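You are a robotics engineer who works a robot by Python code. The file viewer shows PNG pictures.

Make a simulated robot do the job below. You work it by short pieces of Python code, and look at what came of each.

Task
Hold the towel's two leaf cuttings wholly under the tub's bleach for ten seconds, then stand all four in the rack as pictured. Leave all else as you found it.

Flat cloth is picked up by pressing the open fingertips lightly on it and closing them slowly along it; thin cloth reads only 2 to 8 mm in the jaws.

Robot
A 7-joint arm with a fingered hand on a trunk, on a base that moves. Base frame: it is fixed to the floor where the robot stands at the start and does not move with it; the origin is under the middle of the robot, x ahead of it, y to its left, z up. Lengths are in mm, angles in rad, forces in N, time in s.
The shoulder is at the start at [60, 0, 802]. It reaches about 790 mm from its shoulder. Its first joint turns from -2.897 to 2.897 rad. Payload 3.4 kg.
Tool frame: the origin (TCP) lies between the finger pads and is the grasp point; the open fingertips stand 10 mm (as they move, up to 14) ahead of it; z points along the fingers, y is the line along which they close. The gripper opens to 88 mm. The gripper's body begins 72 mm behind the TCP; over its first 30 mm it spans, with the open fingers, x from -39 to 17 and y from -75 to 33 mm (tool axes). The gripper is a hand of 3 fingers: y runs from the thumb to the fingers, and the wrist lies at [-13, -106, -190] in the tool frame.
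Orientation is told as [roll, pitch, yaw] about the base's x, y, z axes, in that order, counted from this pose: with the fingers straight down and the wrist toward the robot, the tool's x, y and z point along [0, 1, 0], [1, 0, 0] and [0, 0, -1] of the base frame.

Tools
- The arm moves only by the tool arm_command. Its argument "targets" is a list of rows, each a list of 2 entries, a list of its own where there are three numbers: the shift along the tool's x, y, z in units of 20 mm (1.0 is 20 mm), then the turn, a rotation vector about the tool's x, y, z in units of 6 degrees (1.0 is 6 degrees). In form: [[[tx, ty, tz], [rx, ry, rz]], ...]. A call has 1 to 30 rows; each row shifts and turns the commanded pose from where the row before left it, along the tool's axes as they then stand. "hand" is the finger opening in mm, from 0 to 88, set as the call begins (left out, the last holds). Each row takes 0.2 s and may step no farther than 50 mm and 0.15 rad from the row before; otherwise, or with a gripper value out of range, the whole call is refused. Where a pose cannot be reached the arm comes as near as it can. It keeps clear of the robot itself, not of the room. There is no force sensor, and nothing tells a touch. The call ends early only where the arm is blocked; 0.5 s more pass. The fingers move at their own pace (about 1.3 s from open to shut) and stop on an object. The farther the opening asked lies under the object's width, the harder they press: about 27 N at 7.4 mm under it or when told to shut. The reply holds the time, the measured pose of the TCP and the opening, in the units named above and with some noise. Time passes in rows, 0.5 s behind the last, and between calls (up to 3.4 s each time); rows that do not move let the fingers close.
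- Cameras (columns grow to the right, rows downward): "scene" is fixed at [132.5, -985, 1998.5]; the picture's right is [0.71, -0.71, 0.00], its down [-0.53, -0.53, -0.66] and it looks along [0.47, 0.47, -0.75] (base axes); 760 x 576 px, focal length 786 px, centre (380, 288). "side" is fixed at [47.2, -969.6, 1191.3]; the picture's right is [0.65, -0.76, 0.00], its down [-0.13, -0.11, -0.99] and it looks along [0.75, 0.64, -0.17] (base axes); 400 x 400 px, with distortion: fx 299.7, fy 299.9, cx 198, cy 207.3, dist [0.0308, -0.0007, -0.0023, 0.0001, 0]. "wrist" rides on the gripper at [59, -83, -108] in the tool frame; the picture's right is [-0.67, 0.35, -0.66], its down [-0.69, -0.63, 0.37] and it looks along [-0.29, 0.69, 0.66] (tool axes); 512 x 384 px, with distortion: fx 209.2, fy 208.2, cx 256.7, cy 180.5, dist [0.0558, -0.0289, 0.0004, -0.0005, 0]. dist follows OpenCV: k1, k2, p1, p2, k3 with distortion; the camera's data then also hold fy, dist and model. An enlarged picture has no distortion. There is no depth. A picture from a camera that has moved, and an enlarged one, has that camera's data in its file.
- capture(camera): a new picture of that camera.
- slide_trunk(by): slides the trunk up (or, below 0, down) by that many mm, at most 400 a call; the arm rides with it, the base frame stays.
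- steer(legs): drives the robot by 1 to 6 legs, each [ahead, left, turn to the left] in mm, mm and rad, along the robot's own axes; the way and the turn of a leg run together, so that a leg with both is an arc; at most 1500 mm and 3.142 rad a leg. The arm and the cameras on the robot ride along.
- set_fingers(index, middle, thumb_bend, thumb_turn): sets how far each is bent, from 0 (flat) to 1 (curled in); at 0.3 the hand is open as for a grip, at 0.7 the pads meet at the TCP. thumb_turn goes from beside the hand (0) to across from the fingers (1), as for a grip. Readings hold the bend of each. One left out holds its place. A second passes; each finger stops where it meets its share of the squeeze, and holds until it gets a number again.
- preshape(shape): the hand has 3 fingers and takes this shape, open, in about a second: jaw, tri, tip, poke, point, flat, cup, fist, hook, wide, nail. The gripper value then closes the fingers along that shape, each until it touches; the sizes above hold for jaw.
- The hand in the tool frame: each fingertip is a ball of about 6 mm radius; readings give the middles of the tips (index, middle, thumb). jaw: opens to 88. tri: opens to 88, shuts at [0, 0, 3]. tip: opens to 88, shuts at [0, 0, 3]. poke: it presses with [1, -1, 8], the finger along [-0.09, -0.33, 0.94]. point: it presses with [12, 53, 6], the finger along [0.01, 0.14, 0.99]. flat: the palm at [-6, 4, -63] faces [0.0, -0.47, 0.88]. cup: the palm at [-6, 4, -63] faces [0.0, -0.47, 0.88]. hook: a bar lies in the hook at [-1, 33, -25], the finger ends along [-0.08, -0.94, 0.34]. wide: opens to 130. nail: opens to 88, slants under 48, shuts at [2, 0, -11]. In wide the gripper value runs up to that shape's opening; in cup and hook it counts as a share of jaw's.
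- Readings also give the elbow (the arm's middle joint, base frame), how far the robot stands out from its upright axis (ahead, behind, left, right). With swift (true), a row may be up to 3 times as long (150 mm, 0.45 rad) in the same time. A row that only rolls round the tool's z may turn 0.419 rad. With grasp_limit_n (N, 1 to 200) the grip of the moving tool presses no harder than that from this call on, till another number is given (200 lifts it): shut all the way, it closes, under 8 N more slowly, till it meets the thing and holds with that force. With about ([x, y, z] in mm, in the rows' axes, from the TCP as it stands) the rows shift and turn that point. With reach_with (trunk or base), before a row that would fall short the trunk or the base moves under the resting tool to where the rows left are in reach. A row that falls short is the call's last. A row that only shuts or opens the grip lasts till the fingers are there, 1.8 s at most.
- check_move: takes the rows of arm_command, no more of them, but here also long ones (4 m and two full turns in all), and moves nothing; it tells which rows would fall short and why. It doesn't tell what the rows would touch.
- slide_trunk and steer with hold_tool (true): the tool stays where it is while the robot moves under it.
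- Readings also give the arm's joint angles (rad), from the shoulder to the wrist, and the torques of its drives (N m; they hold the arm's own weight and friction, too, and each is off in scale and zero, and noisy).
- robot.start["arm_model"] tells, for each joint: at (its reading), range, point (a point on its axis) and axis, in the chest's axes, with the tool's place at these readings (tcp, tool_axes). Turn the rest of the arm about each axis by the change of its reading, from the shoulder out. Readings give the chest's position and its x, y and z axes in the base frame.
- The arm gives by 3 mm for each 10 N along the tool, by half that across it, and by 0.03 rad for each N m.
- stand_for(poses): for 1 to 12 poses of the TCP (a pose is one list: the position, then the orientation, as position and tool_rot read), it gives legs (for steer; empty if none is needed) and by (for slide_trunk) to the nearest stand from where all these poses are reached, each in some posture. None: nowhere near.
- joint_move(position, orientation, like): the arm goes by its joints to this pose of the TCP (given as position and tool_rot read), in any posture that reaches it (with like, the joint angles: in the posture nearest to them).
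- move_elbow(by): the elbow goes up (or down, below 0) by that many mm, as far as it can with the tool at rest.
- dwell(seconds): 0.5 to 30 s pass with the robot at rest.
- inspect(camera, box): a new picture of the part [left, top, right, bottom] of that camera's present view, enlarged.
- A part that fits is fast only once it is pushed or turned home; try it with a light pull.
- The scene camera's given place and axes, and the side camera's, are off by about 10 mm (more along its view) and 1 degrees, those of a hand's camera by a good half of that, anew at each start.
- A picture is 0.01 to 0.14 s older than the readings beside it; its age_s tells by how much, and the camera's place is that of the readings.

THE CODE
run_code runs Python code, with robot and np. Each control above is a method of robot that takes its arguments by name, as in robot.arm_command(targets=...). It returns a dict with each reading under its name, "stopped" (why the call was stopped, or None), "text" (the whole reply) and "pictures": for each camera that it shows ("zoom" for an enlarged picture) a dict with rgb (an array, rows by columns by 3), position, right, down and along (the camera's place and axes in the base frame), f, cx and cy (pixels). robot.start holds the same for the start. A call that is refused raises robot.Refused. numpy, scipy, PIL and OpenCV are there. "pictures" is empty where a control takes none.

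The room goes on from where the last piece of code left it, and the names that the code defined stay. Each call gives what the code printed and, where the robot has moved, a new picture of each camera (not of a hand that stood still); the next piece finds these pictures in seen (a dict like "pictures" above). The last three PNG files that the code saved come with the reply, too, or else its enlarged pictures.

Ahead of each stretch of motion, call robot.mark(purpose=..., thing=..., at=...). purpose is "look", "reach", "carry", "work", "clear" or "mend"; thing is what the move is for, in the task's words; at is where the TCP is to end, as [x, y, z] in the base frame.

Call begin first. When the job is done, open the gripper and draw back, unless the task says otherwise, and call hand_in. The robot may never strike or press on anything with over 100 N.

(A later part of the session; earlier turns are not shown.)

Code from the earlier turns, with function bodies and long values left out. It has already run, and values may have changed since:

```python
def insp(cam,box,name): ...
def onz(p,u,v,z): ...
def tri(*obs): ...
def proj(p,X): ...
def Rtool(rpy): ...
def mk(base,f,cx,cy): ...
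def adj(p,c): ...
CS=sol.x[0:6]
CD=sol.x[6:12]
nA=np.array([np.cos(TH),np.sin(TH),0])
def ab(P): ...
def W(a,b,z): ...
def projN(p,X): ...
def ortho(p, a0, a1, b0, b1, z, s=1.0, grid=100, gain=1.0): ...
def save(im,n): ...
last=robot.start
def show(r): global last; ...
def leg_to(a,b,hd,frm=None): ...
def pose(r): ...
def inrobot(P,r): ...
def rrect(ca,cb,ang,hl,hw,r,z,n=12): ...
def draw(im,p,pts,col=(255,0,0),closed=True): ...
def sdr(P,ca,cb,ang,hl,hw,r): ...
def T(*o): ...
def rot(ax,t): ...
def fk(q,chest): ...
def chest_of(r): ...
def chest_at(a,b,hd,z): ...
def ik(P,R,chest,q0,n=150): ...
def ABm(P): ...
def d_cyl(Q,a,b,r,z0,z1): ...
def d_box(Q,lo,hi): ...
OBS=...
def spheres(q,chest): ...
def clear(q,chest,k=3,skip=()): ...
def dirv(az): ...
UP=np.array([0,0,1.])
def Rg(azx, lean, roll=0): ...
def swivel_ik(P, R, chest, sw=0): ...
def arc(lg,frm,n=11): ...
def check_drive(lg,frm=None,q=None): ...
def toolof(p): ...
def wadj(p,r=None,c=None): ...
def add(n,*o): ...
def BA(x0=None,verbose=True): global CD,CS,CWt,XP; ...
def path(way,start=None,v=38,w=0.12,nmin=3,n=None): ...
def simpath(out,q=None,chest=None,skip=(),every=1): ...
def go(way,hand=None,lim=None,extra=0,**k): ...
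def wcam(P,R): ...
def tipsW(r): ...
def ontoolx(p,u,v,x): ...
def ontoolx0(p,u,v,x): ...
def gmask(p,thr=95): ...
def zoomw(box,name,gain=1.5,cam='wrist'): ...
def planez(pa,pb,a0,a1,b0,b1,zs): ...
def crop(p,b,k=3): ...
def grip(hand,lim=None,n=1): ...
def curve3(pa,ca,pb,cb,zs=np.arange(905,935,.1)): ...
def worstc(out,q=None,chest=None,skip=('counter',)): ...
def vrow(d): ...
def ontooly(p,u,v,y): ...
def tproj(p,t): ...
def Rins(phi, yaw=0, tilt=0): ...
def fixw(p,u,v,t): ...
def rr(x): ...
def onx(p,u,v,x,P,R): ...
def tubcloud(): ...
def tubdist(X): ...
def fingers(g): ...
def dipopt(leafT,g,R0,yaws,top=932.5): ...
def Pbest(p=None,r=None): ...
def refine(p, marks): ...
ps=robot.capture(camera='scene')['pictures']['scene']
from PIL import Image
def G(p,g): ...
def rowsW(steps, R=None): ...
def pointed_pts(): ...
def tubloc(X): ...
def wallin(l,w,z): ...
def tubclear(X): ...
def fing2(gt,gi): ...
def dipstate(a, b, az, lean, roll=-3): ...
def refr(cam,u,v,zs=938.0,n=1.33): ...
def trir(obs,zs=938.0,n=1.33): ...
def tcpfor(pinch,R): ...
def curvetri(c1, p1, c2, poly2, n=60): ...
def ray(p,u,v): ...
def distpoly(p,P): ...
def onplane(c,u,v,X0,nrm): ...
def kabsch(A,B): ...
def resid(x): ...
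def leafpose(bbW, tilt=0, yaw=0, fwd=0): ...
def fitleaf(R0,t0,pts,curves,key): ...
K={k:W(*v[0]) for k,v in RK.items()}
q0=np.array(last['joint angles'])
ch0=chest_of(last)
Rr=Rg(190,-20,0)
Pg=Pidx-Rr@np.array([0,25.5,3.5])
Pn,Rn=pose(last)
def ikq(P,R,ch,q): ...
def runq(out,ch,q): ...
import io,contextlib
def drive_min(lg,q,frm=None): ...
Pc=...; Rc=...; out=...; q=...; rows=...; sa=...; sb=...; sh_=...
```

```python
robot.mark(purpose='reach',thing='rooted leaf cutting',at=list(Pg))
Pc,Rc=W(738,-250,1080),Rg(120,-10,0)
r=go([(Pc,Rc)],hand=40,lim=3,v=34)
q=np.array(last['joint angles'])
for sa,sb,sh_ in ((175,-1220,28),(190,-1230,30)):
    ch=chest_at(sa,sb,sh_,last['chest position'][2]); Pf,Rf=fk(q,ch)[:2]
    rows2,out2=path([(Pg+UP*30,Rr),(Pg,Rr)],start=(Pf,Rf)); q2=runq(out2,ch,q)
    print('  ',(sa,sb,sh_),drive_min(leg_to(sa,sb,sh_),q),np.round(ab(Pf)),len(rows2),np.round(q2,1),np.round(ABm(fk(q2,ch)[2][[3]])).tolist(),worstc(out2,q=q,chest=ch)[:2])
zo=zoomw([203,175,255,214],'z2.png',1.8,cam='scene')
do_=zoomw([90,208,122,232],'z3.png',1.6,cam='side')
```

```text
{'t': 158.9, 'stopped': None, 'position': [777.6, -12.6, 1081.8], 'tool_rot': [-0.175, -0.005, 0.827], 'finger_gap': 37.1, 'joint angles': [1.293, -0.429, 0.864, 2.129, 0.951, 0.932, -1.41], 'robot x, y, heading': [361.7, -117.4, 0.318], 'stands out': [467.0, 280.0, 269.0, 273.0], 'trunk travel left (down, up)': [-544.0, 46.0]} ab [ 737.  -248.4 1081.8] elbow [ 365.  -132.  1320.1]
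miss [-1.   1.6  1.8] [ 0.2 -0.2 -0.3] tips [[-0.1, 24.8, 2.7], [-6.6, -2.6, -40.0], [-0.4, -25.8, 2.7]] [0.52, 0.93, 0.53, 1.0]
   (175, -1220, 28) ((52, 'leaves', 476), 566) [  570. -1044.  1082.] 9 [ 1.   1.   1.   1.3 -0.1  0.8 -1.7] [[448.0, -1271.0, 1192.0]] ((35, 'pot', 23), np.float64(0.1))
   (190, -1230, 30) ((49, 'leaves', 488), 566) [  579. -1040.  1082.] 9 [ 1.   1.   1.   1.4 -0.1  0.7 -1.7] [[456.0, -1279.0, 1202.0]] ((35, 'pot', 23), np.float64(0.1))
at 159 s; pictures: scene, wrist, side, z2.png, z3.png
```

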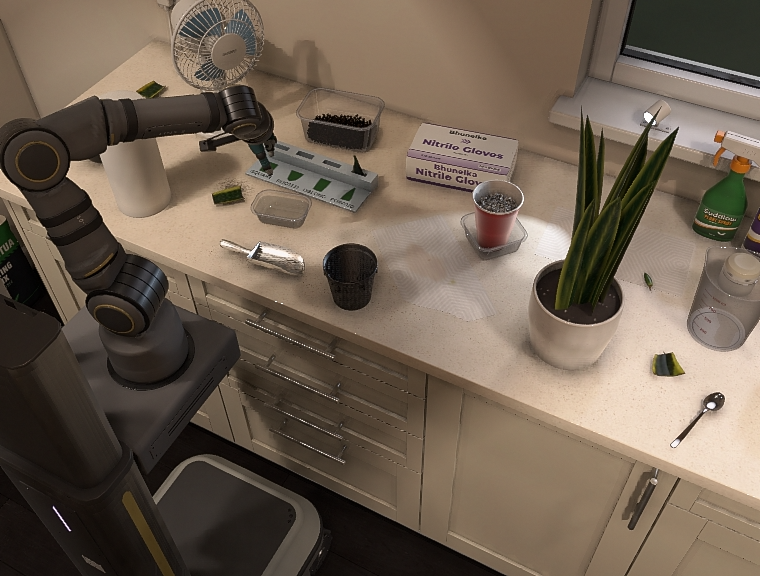

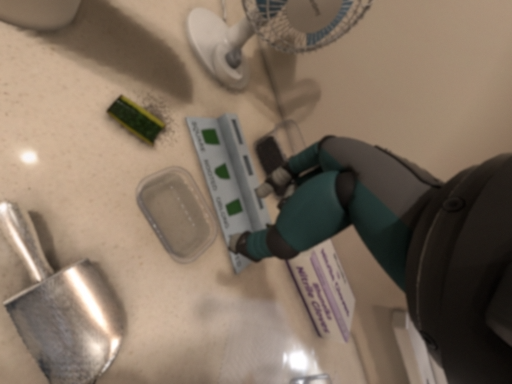

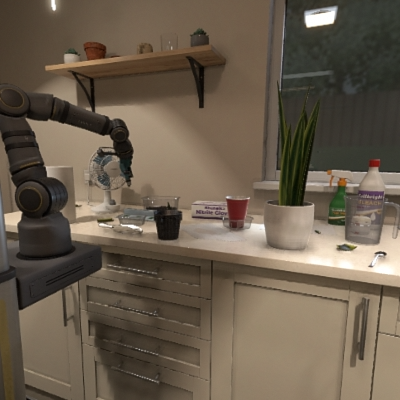

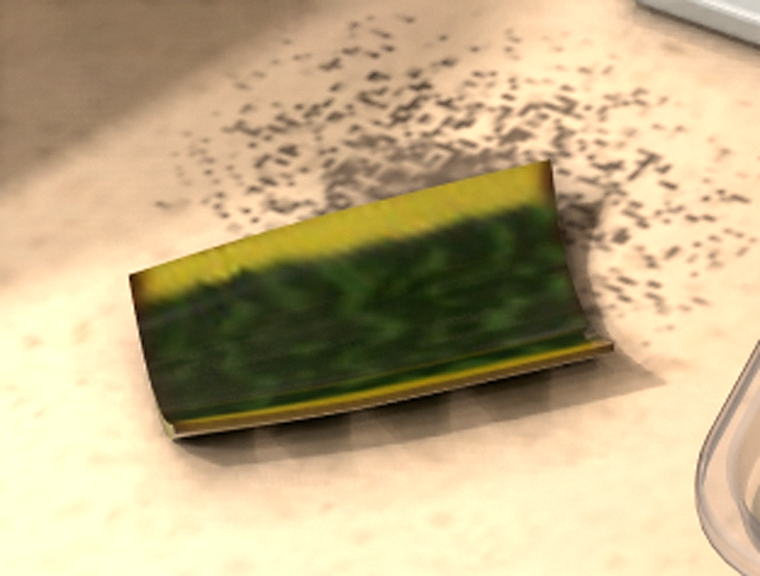

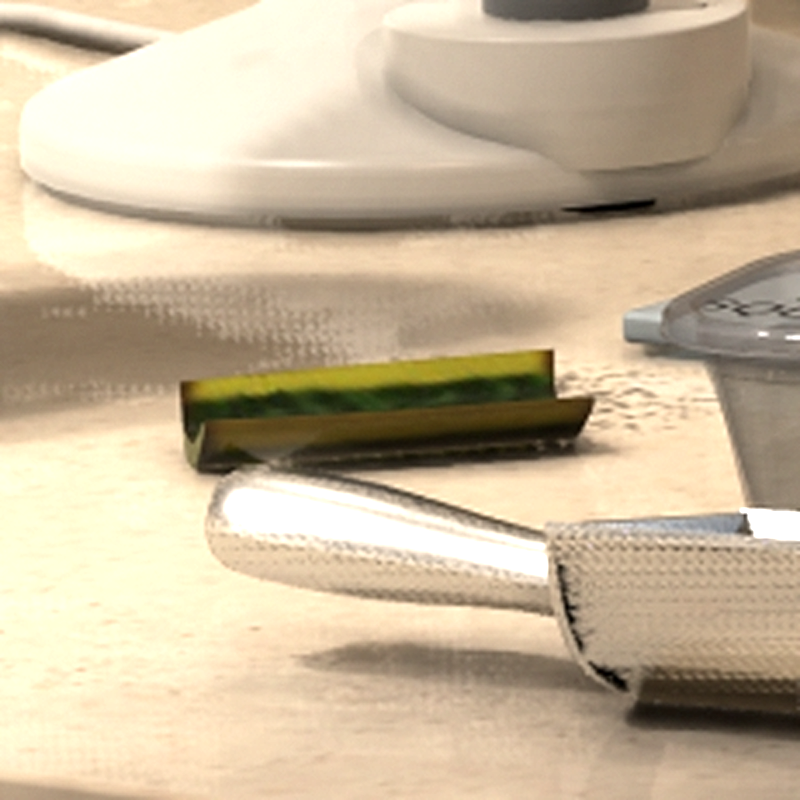

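```python
ztub=zoomw([240,175,325,240],'z3.png',1.3,cam='scene')
wo=zoomw([95,80,180,155],'z2.png',1.8)
lg=leg_to(180,-1222,28); print(np.round(lg,2))
r=robot.steer(legs=[[float(x) for x in lg]]); show(r)
x,y,h=last['robot x, y, heading']; print(np.round(ab(np.array([x,y,0])),1),np.degrees(h)-17.7)
pz=zoomw([100,60,300,260],'z1.png',1.5)
```

```text
[-374.9 -946.7    0.5]
{'t': 164.0, 'stopped': None, 'position': [862.8, -820.0, 1082.2], 'tool_rot': [-0.176, -0.005, 1.31], 'finger_gap': 37.1, 'joint angles': [1.293, -0.429, 0.864, 2.128, 0.949, 0.935, -1.41], 'robot x, y, heading': [541.4, -1105.2, 0.801], 'stands out': [467.0, 275.0, 267.0, 270.0], 'trunk travel left (down, up)': [-545.0, 45.0]} ab [  572.6 -1043.5  1082.2] elbow [  189.1 -1111.2  1317.3]
[  179.8 -1217.5     0. ] 28.19391938997894
at 164 s; pictures: scene, wrist, side, z3.png, z2.png, z1.png
```

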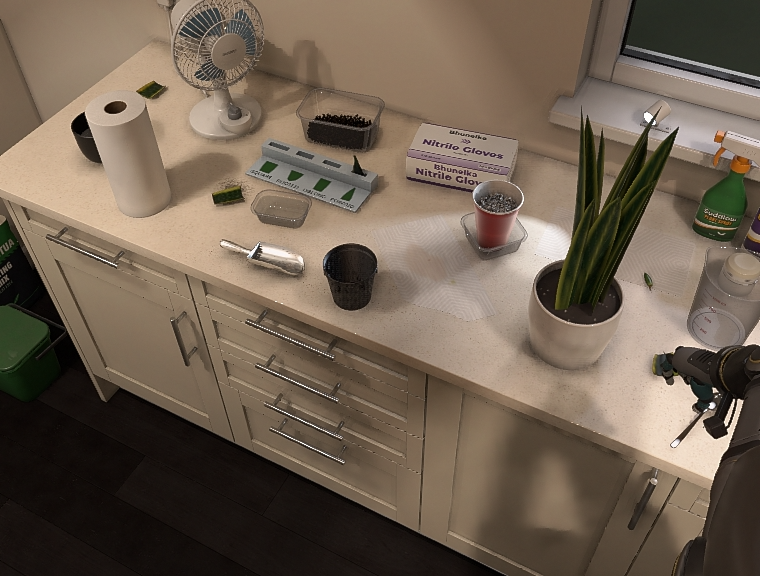

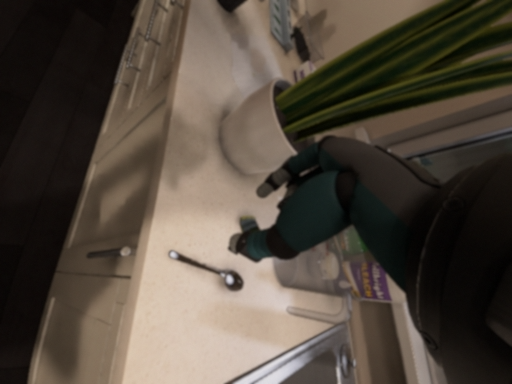

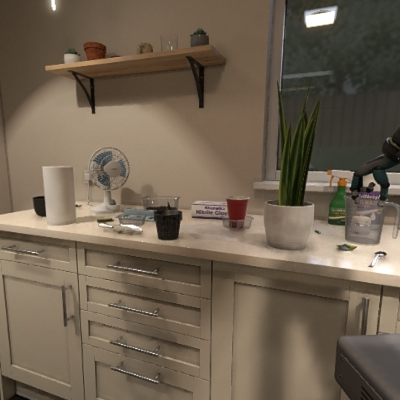

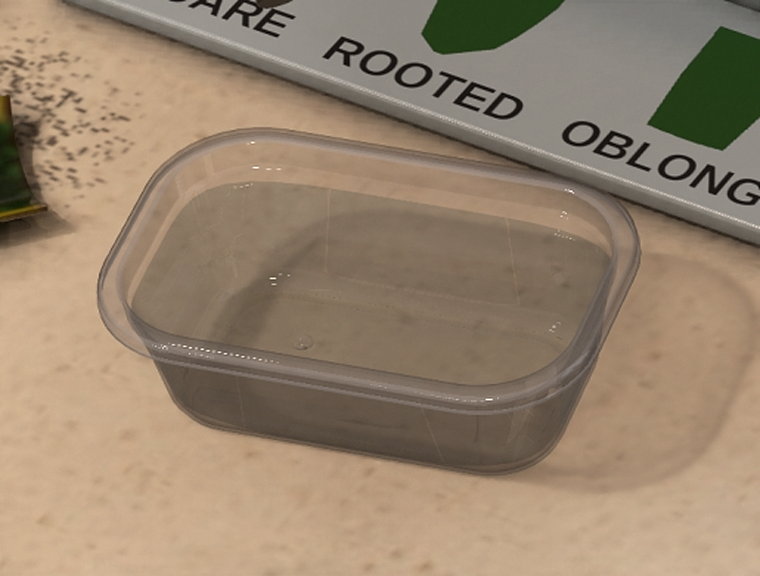

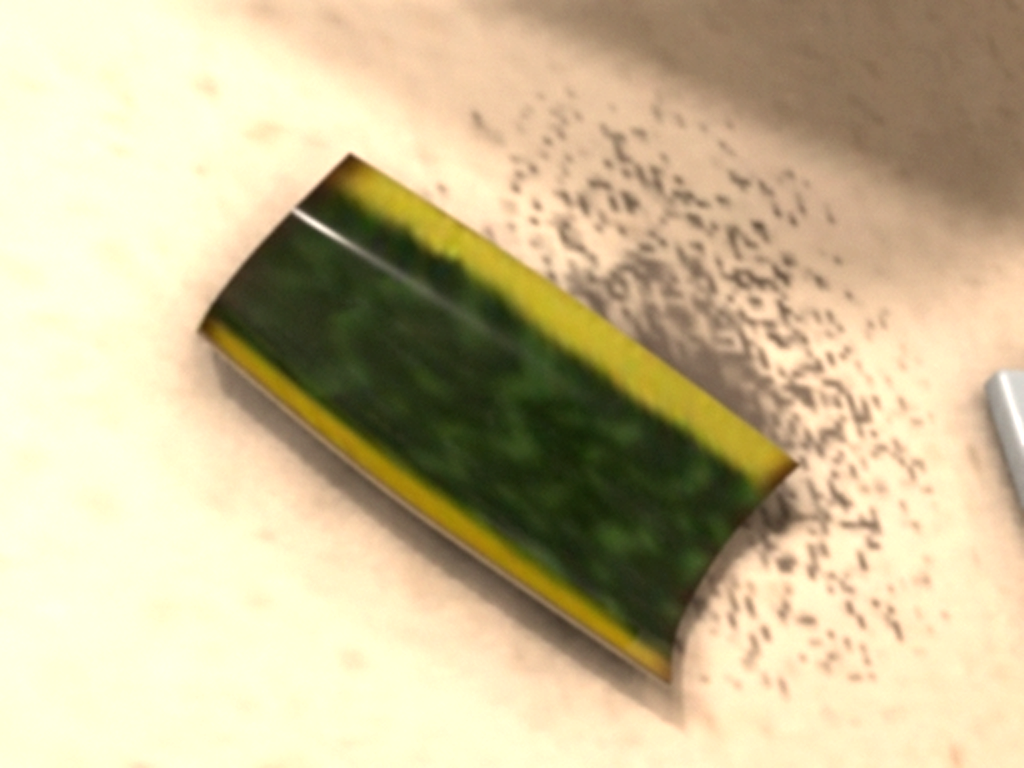

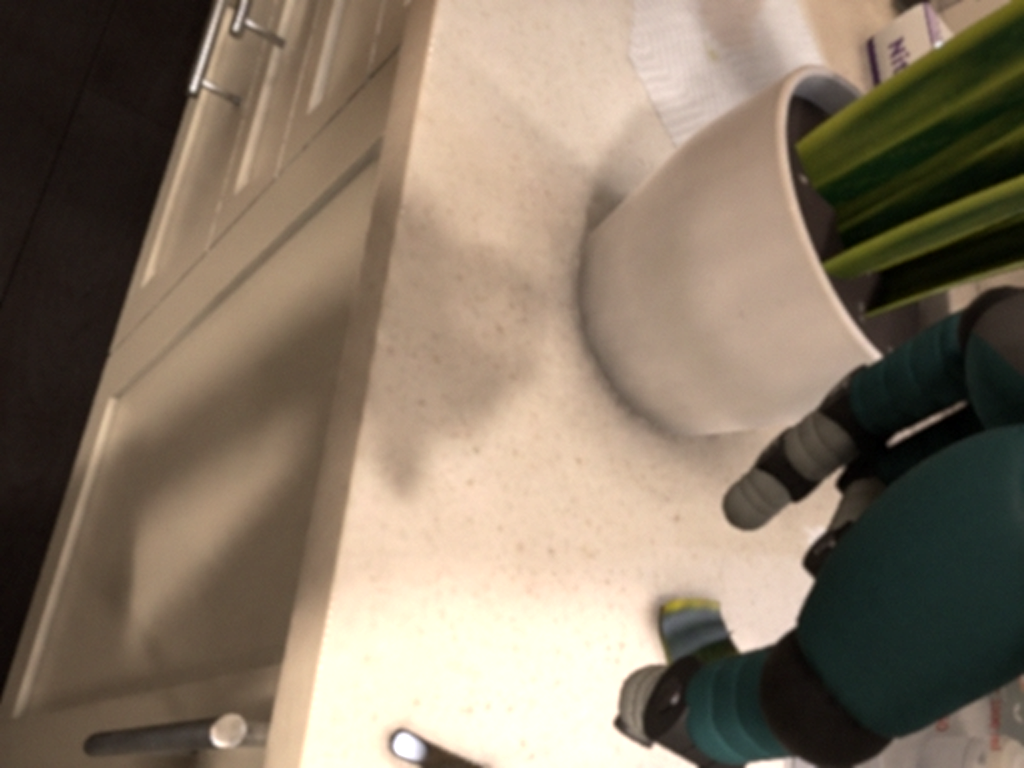

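```python
Rr=Rg(190,-20,-2); Pg=W(748.9,-1000,920.3)-Rr@np.array([0,24.8,3.0]); print(np.round(ab(Pg),1))
way=[(Pg+UP*55-nA*25,Rg(185,-19,-2)),(Pg+UP*13,Rr)]
rows,out=path(way,v=36); print(len(rows),worstc(out,skip=('counter',)))
r=go(way,v=36)
print(np.round(ABm(np.array(tipsW(last))),1))
pz=zoomw([180,130,320,290],'z1.png',1.4)
zr2=zoomw([632,332,704,386],'z2.png',1.3,cam='scene')
dr2=zoomw([328,230,366,260],'z3.png',1.3,cam='side')
```

```text
[  752.2 -1024.7   922.3]
9 ((35, 'pot', 23), np.float64(0.1), array([ 1. ,  1. ,  0.9,  1.3,  0. ,  0.8, -1.8]))
{'t': 166.5, 'stopped': None, 'position': [1026.9, -746.4, 934.7], 'tool_rot': [-0.345, -0.033, 2.056], 'finger_gap': 37.1, 'joint angles': [0.927, 0.944, 0.866, 1.335, 0.061, 0.808, -1.822], 'robot x, y, heading': [541.2, -1104.9, 0.801], 'stands out': [619.0, 275.0, 267.0, 271.0], 'trunk travel left (down, up)': [-545.0, 45.0]} ab [  751.4 -1023.3   934.7] elbow [  448.5 -1264.3  1204.8]
miss [-0.9  1.4 -0.6] [-0.2  0.2  0.1] tips [[-0.1, 24.8, 2.7], [-6.6, -2.6, -40.0], [-0.4, -25.8, 2.7]] [0.52, 0.93, 0.53, 1.0]
[[  748.   -998.6   933. ]
 [  744.8 -1028.4   974.5]
 [  757.1 -1048.4   931.4]]
at 166 s; pictures: scene, wrist, side, z1.png, z2.png, z3.png
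```

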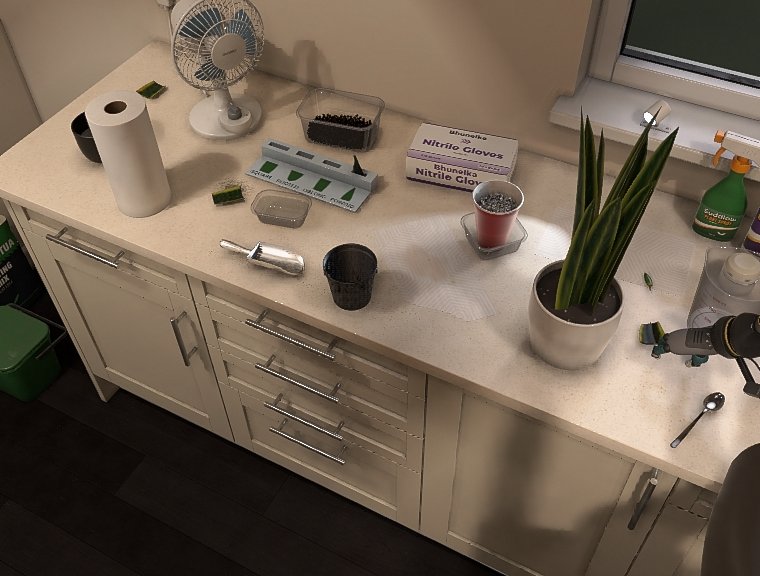

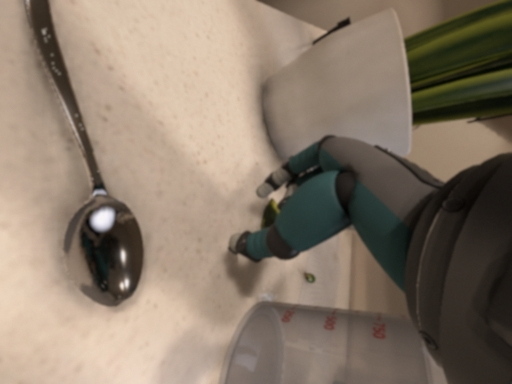

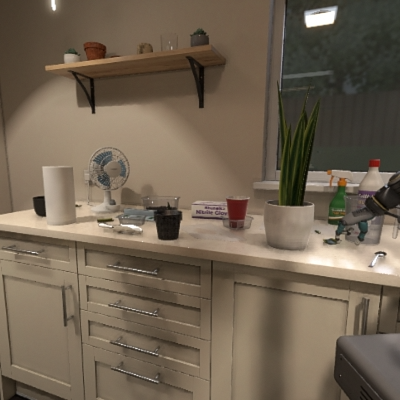

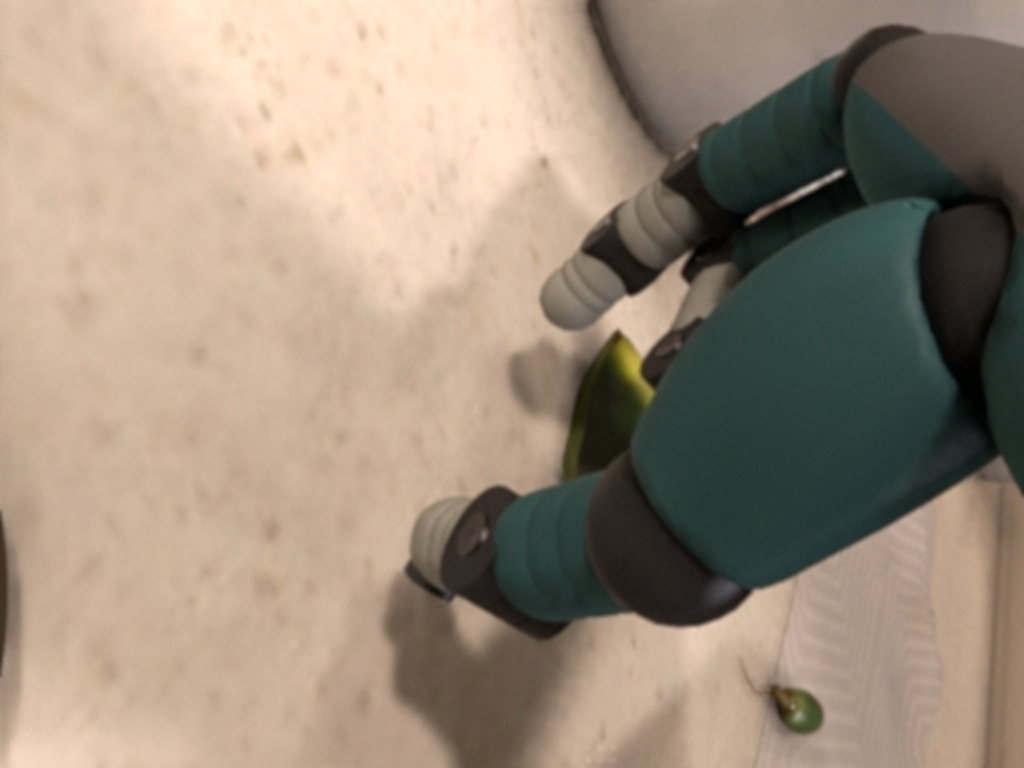

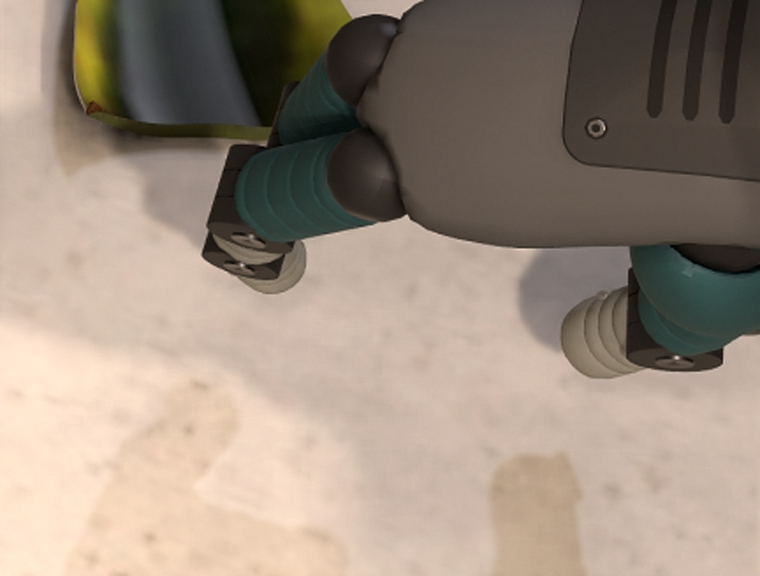

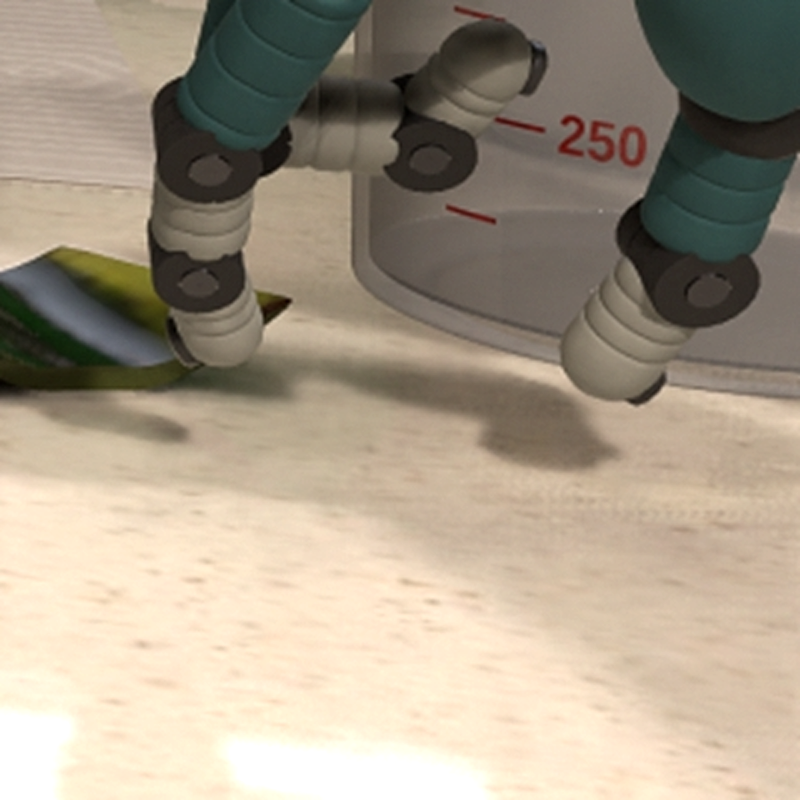

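```python
for P,R in out: 
    print(np.round(ab(P)),np.round(ab(P+R@np.array([0,-25.8,2.7]))),np.round(ab(P+R@np.array([0,24.8,2.7]))))
cr2=adj(zr2,CS); cd2=adj(dr2,CD)
print('thumb',T((cr2,600,340),(cd2,608,352)),'index',T((cr2,270,258),(cd2,222,326)))
zr3=zoomw([622,310,682,355],'z2.png',1.3,cam='scene')
dr3=zoomw([315,230,347,254],'z3.png',1.3,cam='side')
```

```text
[  586. -1041.  1078.] [  573. -1064.  1075.] [  599. -1020.  1076.]
[  611. -1037.  1069.] [  601. -1061.  1066.] [  622. -1015.  1067.]
[  641. -1032.  1053.] [  633. -1057.  1050.] [  649. -1009.  1051.]
[  667. -1029.  1035.] [  663. -1054.  1031.] [  673. -1005.  1033.]
[  692. -1026.  1014.] [  690. -1052.  1010.] [  695. -1002.  1012.]
[  715. -1025.   991.] [  716. -1051.   988.] [  715. -1000.   990.]
[  735. -1025.   967.] [  739. -1050.   963.] [  733. -1000.   965.]
[  747. -1025.   945.] [  752. -1050.   942.] [  744. -1000.   943.]
[  752. -1025.   935.] [  758. -1050.   932.] [  749. -1000.   934.]
thumb (array([  756.9, -1051.6,   933.9]), [0.1, 0.1]) index (array([  749. , -1001.3,   933.9]), [0.2, 0.2])
at 166 s; pictures: z2.png, z3.png
```

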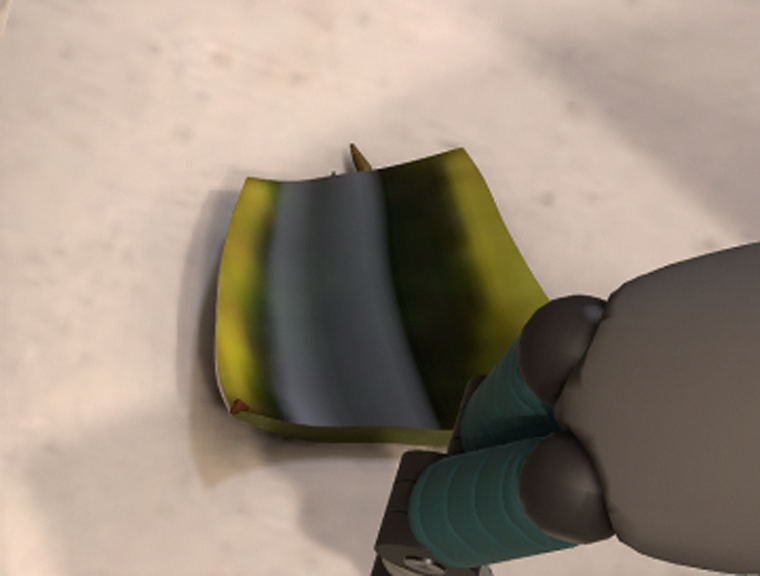

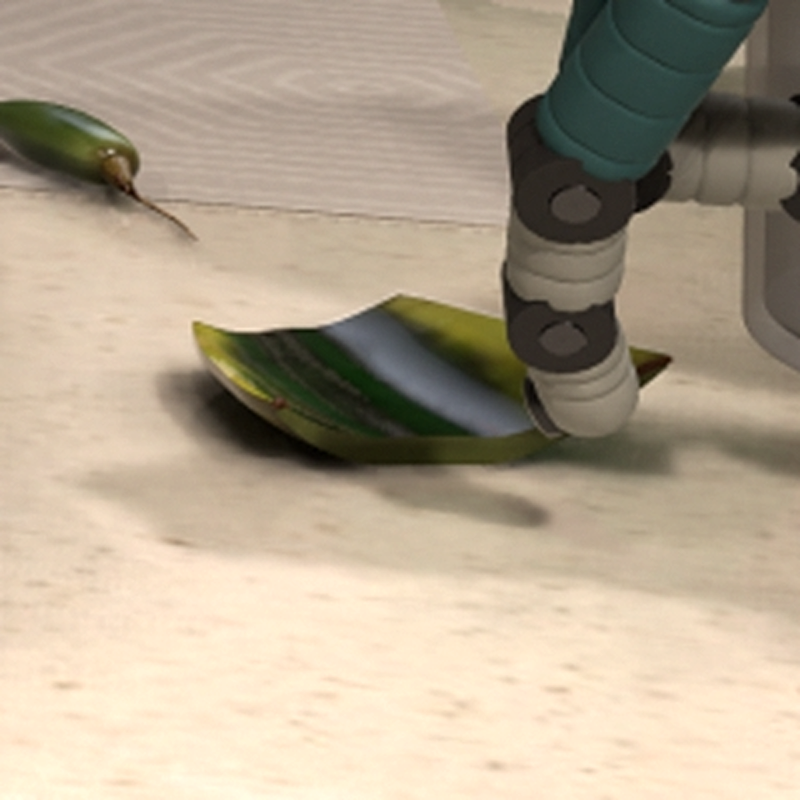

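```python
cr3=adj(zr3,CS); cd3=adj(dr3,CD)
RK2={'TL':T((cr3,230,412),(cd3,275,407)),'RL':T((cr3,247,177),(cd3,193,320)),'RR':T((cr3,463,147),(cd3,399,294))}
print(RK2)
A_=np.array([K[k] for k in RK2]); B_=np.array([W(*v[0]) for v in RK2.values()])
d0=ab(K['RL'])-ab(K['TL']); d1=RK2['RL'][0]-RK2['TL'][0]; print(np.degrees(np.arctan2(d0[1],d0[0])),np.degrees(np.arctan2(d1[1],d1[0])))
d0=ab(K['RR'])-ab(K['TL']); d1=RK2['RR'][0]-RK2['TL'][0]; print(np.degrees(np.arctan2(d0[1],d0[0])),np.degrees(np.arctan2(d1[1],d1[0])))
print(np.round(ABm(B_)-ABm(A_),1))
pn=robot.capture(camera='scene')['pictures']['scene']
a_=ps['rgb'].astype(float); b_=pn['rgb'].astype(float)
df=np.clip(np.abs(a_-b_).mean(2)*4,0,255).astype(np.uint8)
Image.fromarray(df[80:460,480:760]).resize((840,1140),Image.LANCZOS).save('a1.png')
```

```text
{'TL': (array([ 776.6, -967.3,  920.1]), [0.3, 0.3]), 'RL': (array([ 819. , -957.9,  919.6]), [0.2, 0.2]), 'RR': (array([ 836.3, -983.1,  921.7]), [0.2, 0.2])}
11.319264001180727 12.545842648322791
-15.707162999056475 -14.84497132530744
[[56.  38.2 -0.4]
 [55.4 39.   0.2]
 [56.  39.2  0.1]]
at 166 s; pictures: a1.png
```

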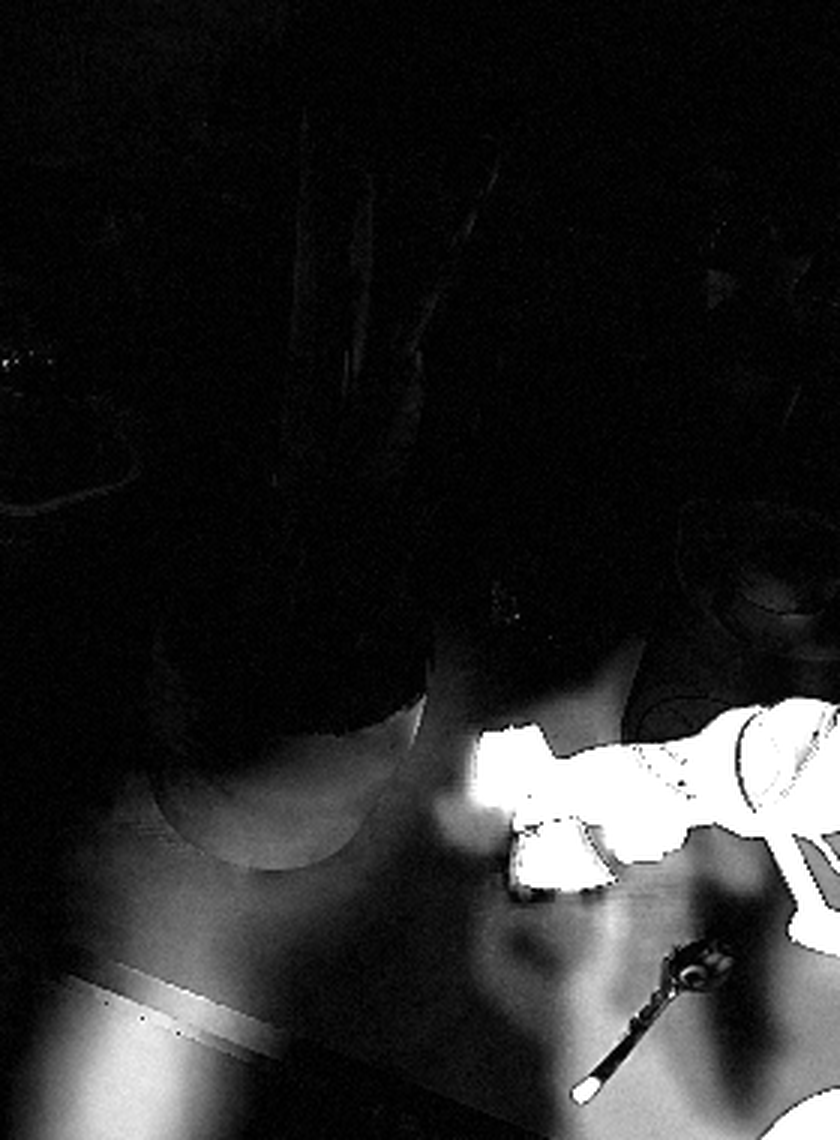

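```python
zj=zoomw([670,225,760,360],'z2.png',1.3,cam='scene')
dj=zoomw([335,180,400,250],'z3.png',1.3,cam='side')
print([ (z,round(float(np.ravel(OBS['jug'](np.array([[800.,-1050,z]])))[0]),1)) for z in (930,1000,1040,1080)])
O2=W(732+55.9,-1025+38.8,911.2); eL2=dirv(22.7); eW2=dirv(112.7)
q=np.array(last['joint angles']); ch=chest_of(last); Pn,Rn=pose(last)
for az,lean in ((190,-20),(190,-30),(185,-30),(180,-30),(185,-38)):
    Rr=Rg(az,lean,-2); Pi=O2+eL2*25+eW2*16.8+UP*9.1; Pg=Pi-Rr@np.array([0,24.8,3.0])
    rows,out=path([(Pg+UP*13,Rr),(Pg,Rr)],start=(Pn,Rn)); q2=runq(out,ch,q)
    print(az,lean,np.round(ab(Pg),1),clear(q2,ch,4))
```

```text
[(930, 19.0), (1000, 19.0), (1040, 19.0), (1080, 23.6)]
190 -20 [ 807.8 -985.7  922.3] [(-15, 'jug', 14), (18, 'pot', 23), (27, 'leaves', 23), (30, 'counter', 23)]
190 -30 [ 807.3 -985.8  922. ] [(5, 'jug', 15), (15, 'pot', 23), (25, 'leaves', 23), (28, 'counter', 23)]
185 -30 [ 805.2 -986.   922. ] [(14, 'jug', 15), (15, 'pot', 23), (24, 'leaves', 23), (28, 'counter', 23)]
180 -30 [ 803.  -985.9  922. ] [(15, 'pot', 23), (22, 'jug', 15), (24, 'leaves', 23), (28, 'counter', 23)]
185 -38 [ 804.8 -986.   921.8] [(13, 'pot', 23), (22, 'leaves', 23), (25, 'counter', 23), (29, 'jug', 15)]
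at 166 s; pictures: z2.png, z3.png
```

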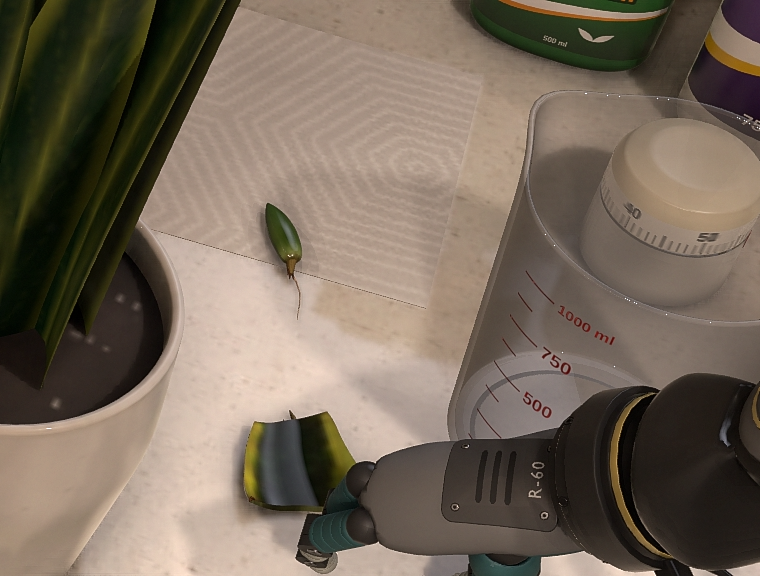

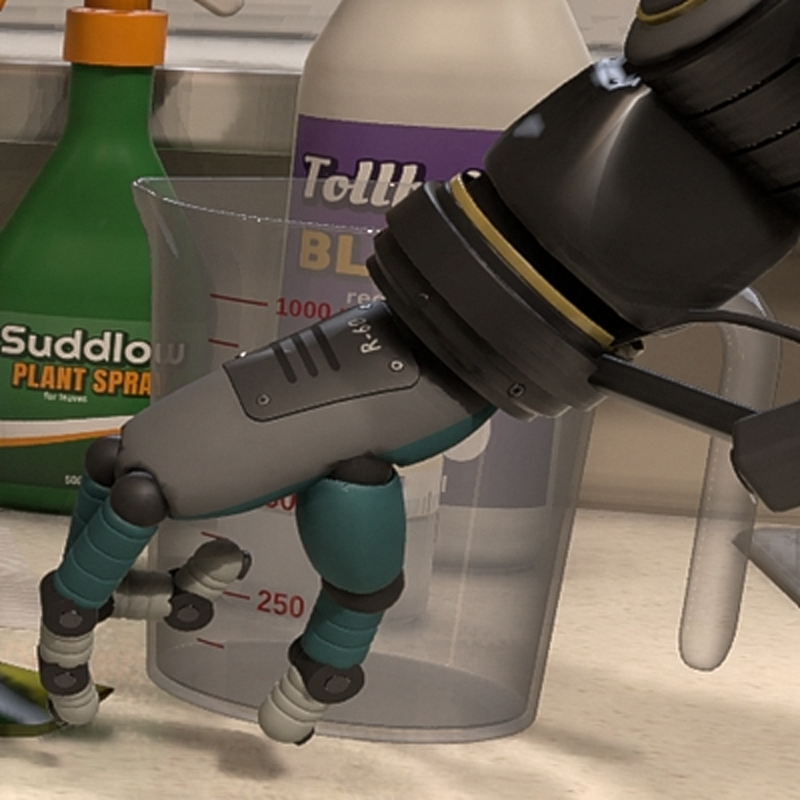

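```python
cj=adj(zj,CS); cdj=adj(dj,CD)
print('spout',T((cj,540,97),(cdj,136,182)))
for z in (1060,1066): print(z,[np.round(ab(onz(cj,u,v,z)),0).tolist() for u,v in [(527,175),(545,240),(590,285),(660,312),(740,322),(620,93),(700,105)]])
print('base',[np.round(ab(onz(cdj,u,v,911)),0).tolist() for u,v in [(147,675),(230,722),(350,742),(470,740),(537,722)]],[np.round(ab(onz(cj,u,v,911)),0).tolist() for u,v in [(447,425),(460,380)]])
imj=G(dj,1.3); imk=G(zj,1.3)
def circ(c,ax,r,n=24):
    ax=ax/np.linalg.norm(ax); u=np.cross(ax,[0.3,0.5,0.8]); u/=np.linalg.norm(u); v=np.cross(ax,u)
    t=np.linspace(0,2*np.pi,n,endpoint=False); return c+r*(np.outer(np.cos(t),u)+np.outer(np.sin(t),v))
ax7=np.array([0,-0.5,-0.866]); w0=np.array([-13,-106,-190.])
FL=[(w0-ax7*92,38),(w0-ax7*72,41),(w0-ax7*45,38),(w0-ax7*10,42)]
Pt=W(752.3,-1025.5,936.3)
for c_,r_ in FL:
    X=Pt+circ(c_,ax7,r_)@Rn.T; draw(imj,cdj,X,(255,0,0)); draw(imk,cj,X,(255,0,0))
Image.fromarray(imj).save('a1.png'); Image.fromarray(imk).save('a2.png')
```

```text
spout (array([  907.9, -1014.6,  1056.9]), [0.3, 0.3])
1060 [[859.0, -1019.0, 1060.0], [828.0, -1033.0, 1060.0], [813.0, -1053.0, 1060.0], [811.0, -1078.0, 1060.0], [820.0, -1105.0, 1060.0], [921.0, -1041.0, 1060.0], [929.0, -1071.0, 1060.0]]
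1066 [[853.0, -1019.0, 1066.0], [822.0, -1032.0, 1066.0], [807.0, -1052.0, 1066.0], [805.0, -1078.0, 1066.0], [814.0, -1105.0, 1066.0], [914.0, -1041.0, 1066.0], [922.0, -1070.0, 1066.0]]
base [[881.0, -1028.0, 911.0], [834.0, -1047.0, 911.0], [826.0, -1077.0, 911.0], [842.0, -1109.0, 911.0], [871.0, -1129.0, 911.0]] [[862.0, -1029.0, 911.0], [889.0, -1028.0, 911.0]]
at 166 s; pictures: a1.png, a2.png
```

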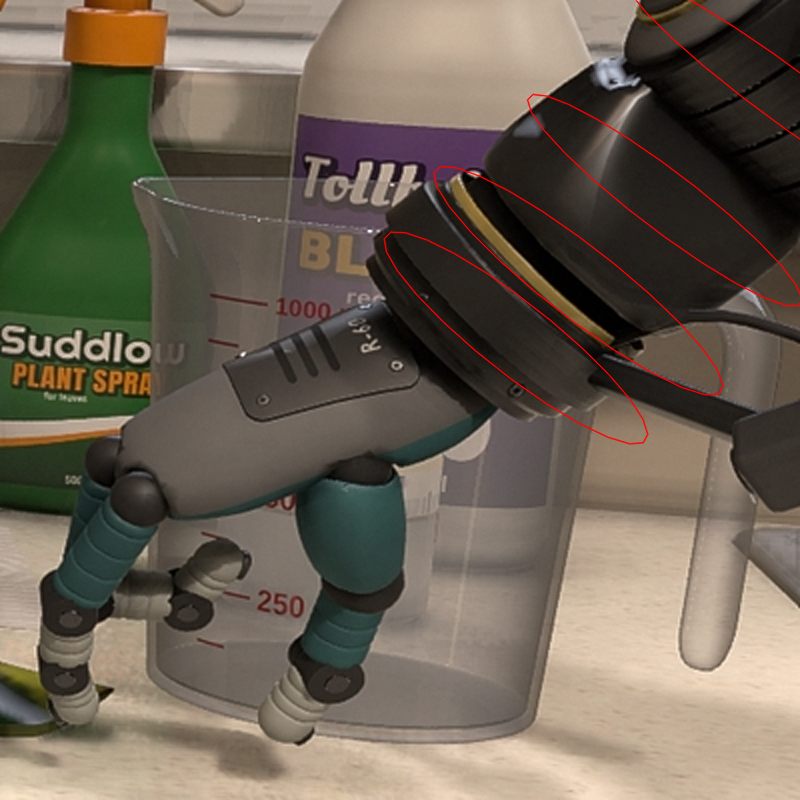

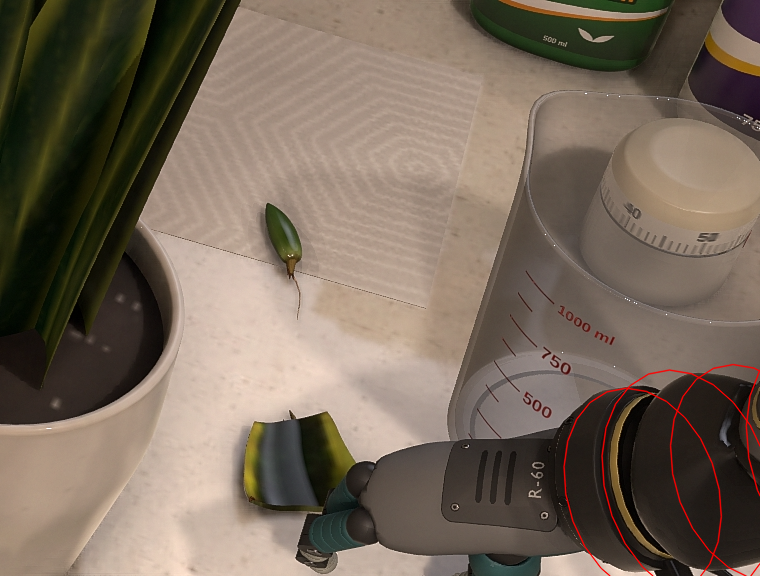

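```python
FL=[(w0-ax7*106,36),(w0-ax7*92,38),(w0-ax7*72,40),(w0-ax7*45,39),(w0-ax7*10,43)]
HP=np.vstack([circ(c_,ax7,r_) for c_,r_ in FL]+[np.array([[x,y,z] for x in (-30,17) for y,z in ((33,-65),(20,-85),(-20,-108),(-50,-75),(-45,-50))])])
def jugd(X):
    Q=ABm(X); rr=np.hypot(Q[:,0]-875,Q[:,1]+1078); rj=51+10*np.clip((Q[:,2]-911)/146,0,1); return np.hypot(np.maximum(rr-rj,0),np.maximum(Q[:,2]-1057,0))
def potd(X):
    Q=ABm(X); rr=np.hypot(Q[:,0]-727,Q[:,1]+852); return np.hypot(np.maximum(rr-78,0),np.maximum(Q[:,2]-1045,0))
for az,lean in ((190,-25),(185,-25),(180,-25),(175,-25),(185,-30),(180,-30),(180,-22)):
    Rr=Rg(az,lean,-2); Pi=O2+eL2*26+eW2*16.6+UP*9.1; Pg=Pi-Rr@np.array([0,24.8,3.0])
    th=Pg+Rr@np.array([0,-25.8,2.7])-O2
    print(az,lean,np.round(ab(Pg),1),[round(jugd(Pg+UP*dz_+HP@Rr.T).min()) for dz_ in (0,15,40)],round(potd(Pg+HP@Rr.T).min()),'thumb l,w',round(th@eL2,1),round(th@eW2,1))
```

```text
190 -25 [ 808.6 -985.6  922.2] [0, 0, 0] 37 thumb l,w 14.8 -32.7
185 -25 [ 806.4 -985.7  922.2] [5, 4, 3] 34 thumb l,w 10.5 -31.5
180 -25 [ 804.2 -985.7  922.2] [13, 12, 11] 30 thumb l,w 6.4 -30.0
175 -25 [ 802.  -985.5  922.2] [21, 20, 19] 27 thumb l,w 2.4 -28.1
185 -30 [ 806.2 -985.8  922. ] [14, 13, 11] 33 thumb l,w 10.5 -31.5
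180 -30 [ 804.  -985.7  922. ] [22, 21, 19] 29 thumb l,w 6.3 -30.0
180 -22 [ 804.4 -985.7  922.2] [7, 6, 6] 31 thumb l,w 6.4 -30.0
at 166 s; pictures: none, as the robot has not moved
```

```python
Rr=Rg(183,-30,-2); Pi=O2+eL2*26+eW2*16.6+UP*9.1; Pg=Pi-Rr@np.array([0,27.5,3.0]); print(np.round(ab(Pg),1))
robot.mark(purpose='reach',thing='rooted leaf cutting',at=list(Pg))
way=[(W(778,-1006,948),Rg(186,-27,-2)),(Pg+UP*22-nA*4,Rr),(Pg+UP*12,Rr)]
r=go(way,hand=45,v=16)
print(np.round(ABm(np.array(tipsW(last))),1))
pz=zoomw([180,130,320,290],'z1.png',1.4)
zr3=zoomw([622,310,682,355],'z2.png',1.3,cam='scene')
dr3=zoomw([315,228,349,254],'z3.png',1.3,cam='side')
```

```text
[ 805.4 -988.5  921.9]
{'t': 168.3, 'stopped': None, 'position': [1069.3, -697.3, 935.5], 'tool_rot': [-0.523, -0.035, 1.933], 'finger_gap': 44.1, 'joint angles': [0.799, 1.002, 0.824, 1.243, 0.035, 0.564, -1.782], 'robot x, y, heading': [541.2, -1104.9, 0.801], 'stands out': [685.0, 275.0, 267.0, 271.0], 'trunk travel left (down, up)': [-545.0, 45.0]} ab [ 806.7 -989.4  935.5] elbow [  460.7 -1234.6  1192.6]
miss [ 1.3 -0.9  1.6] [-0.   0.   0.1] tips [[0.8, 28.0, 3.4], [-6.6, -2.6, -40.0], [-0.5, -29.1, 2.9]] [0.49, 0.93, 0.5, 1.0]
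[[  806.2  -961.3   933.1]
 [  792.6  -994.1   973.3]
 [  810.1 -1018.3   932.2]]
at 168 s; pictures: scene, wrist, side, z1.png, z2.png, z3.png
```

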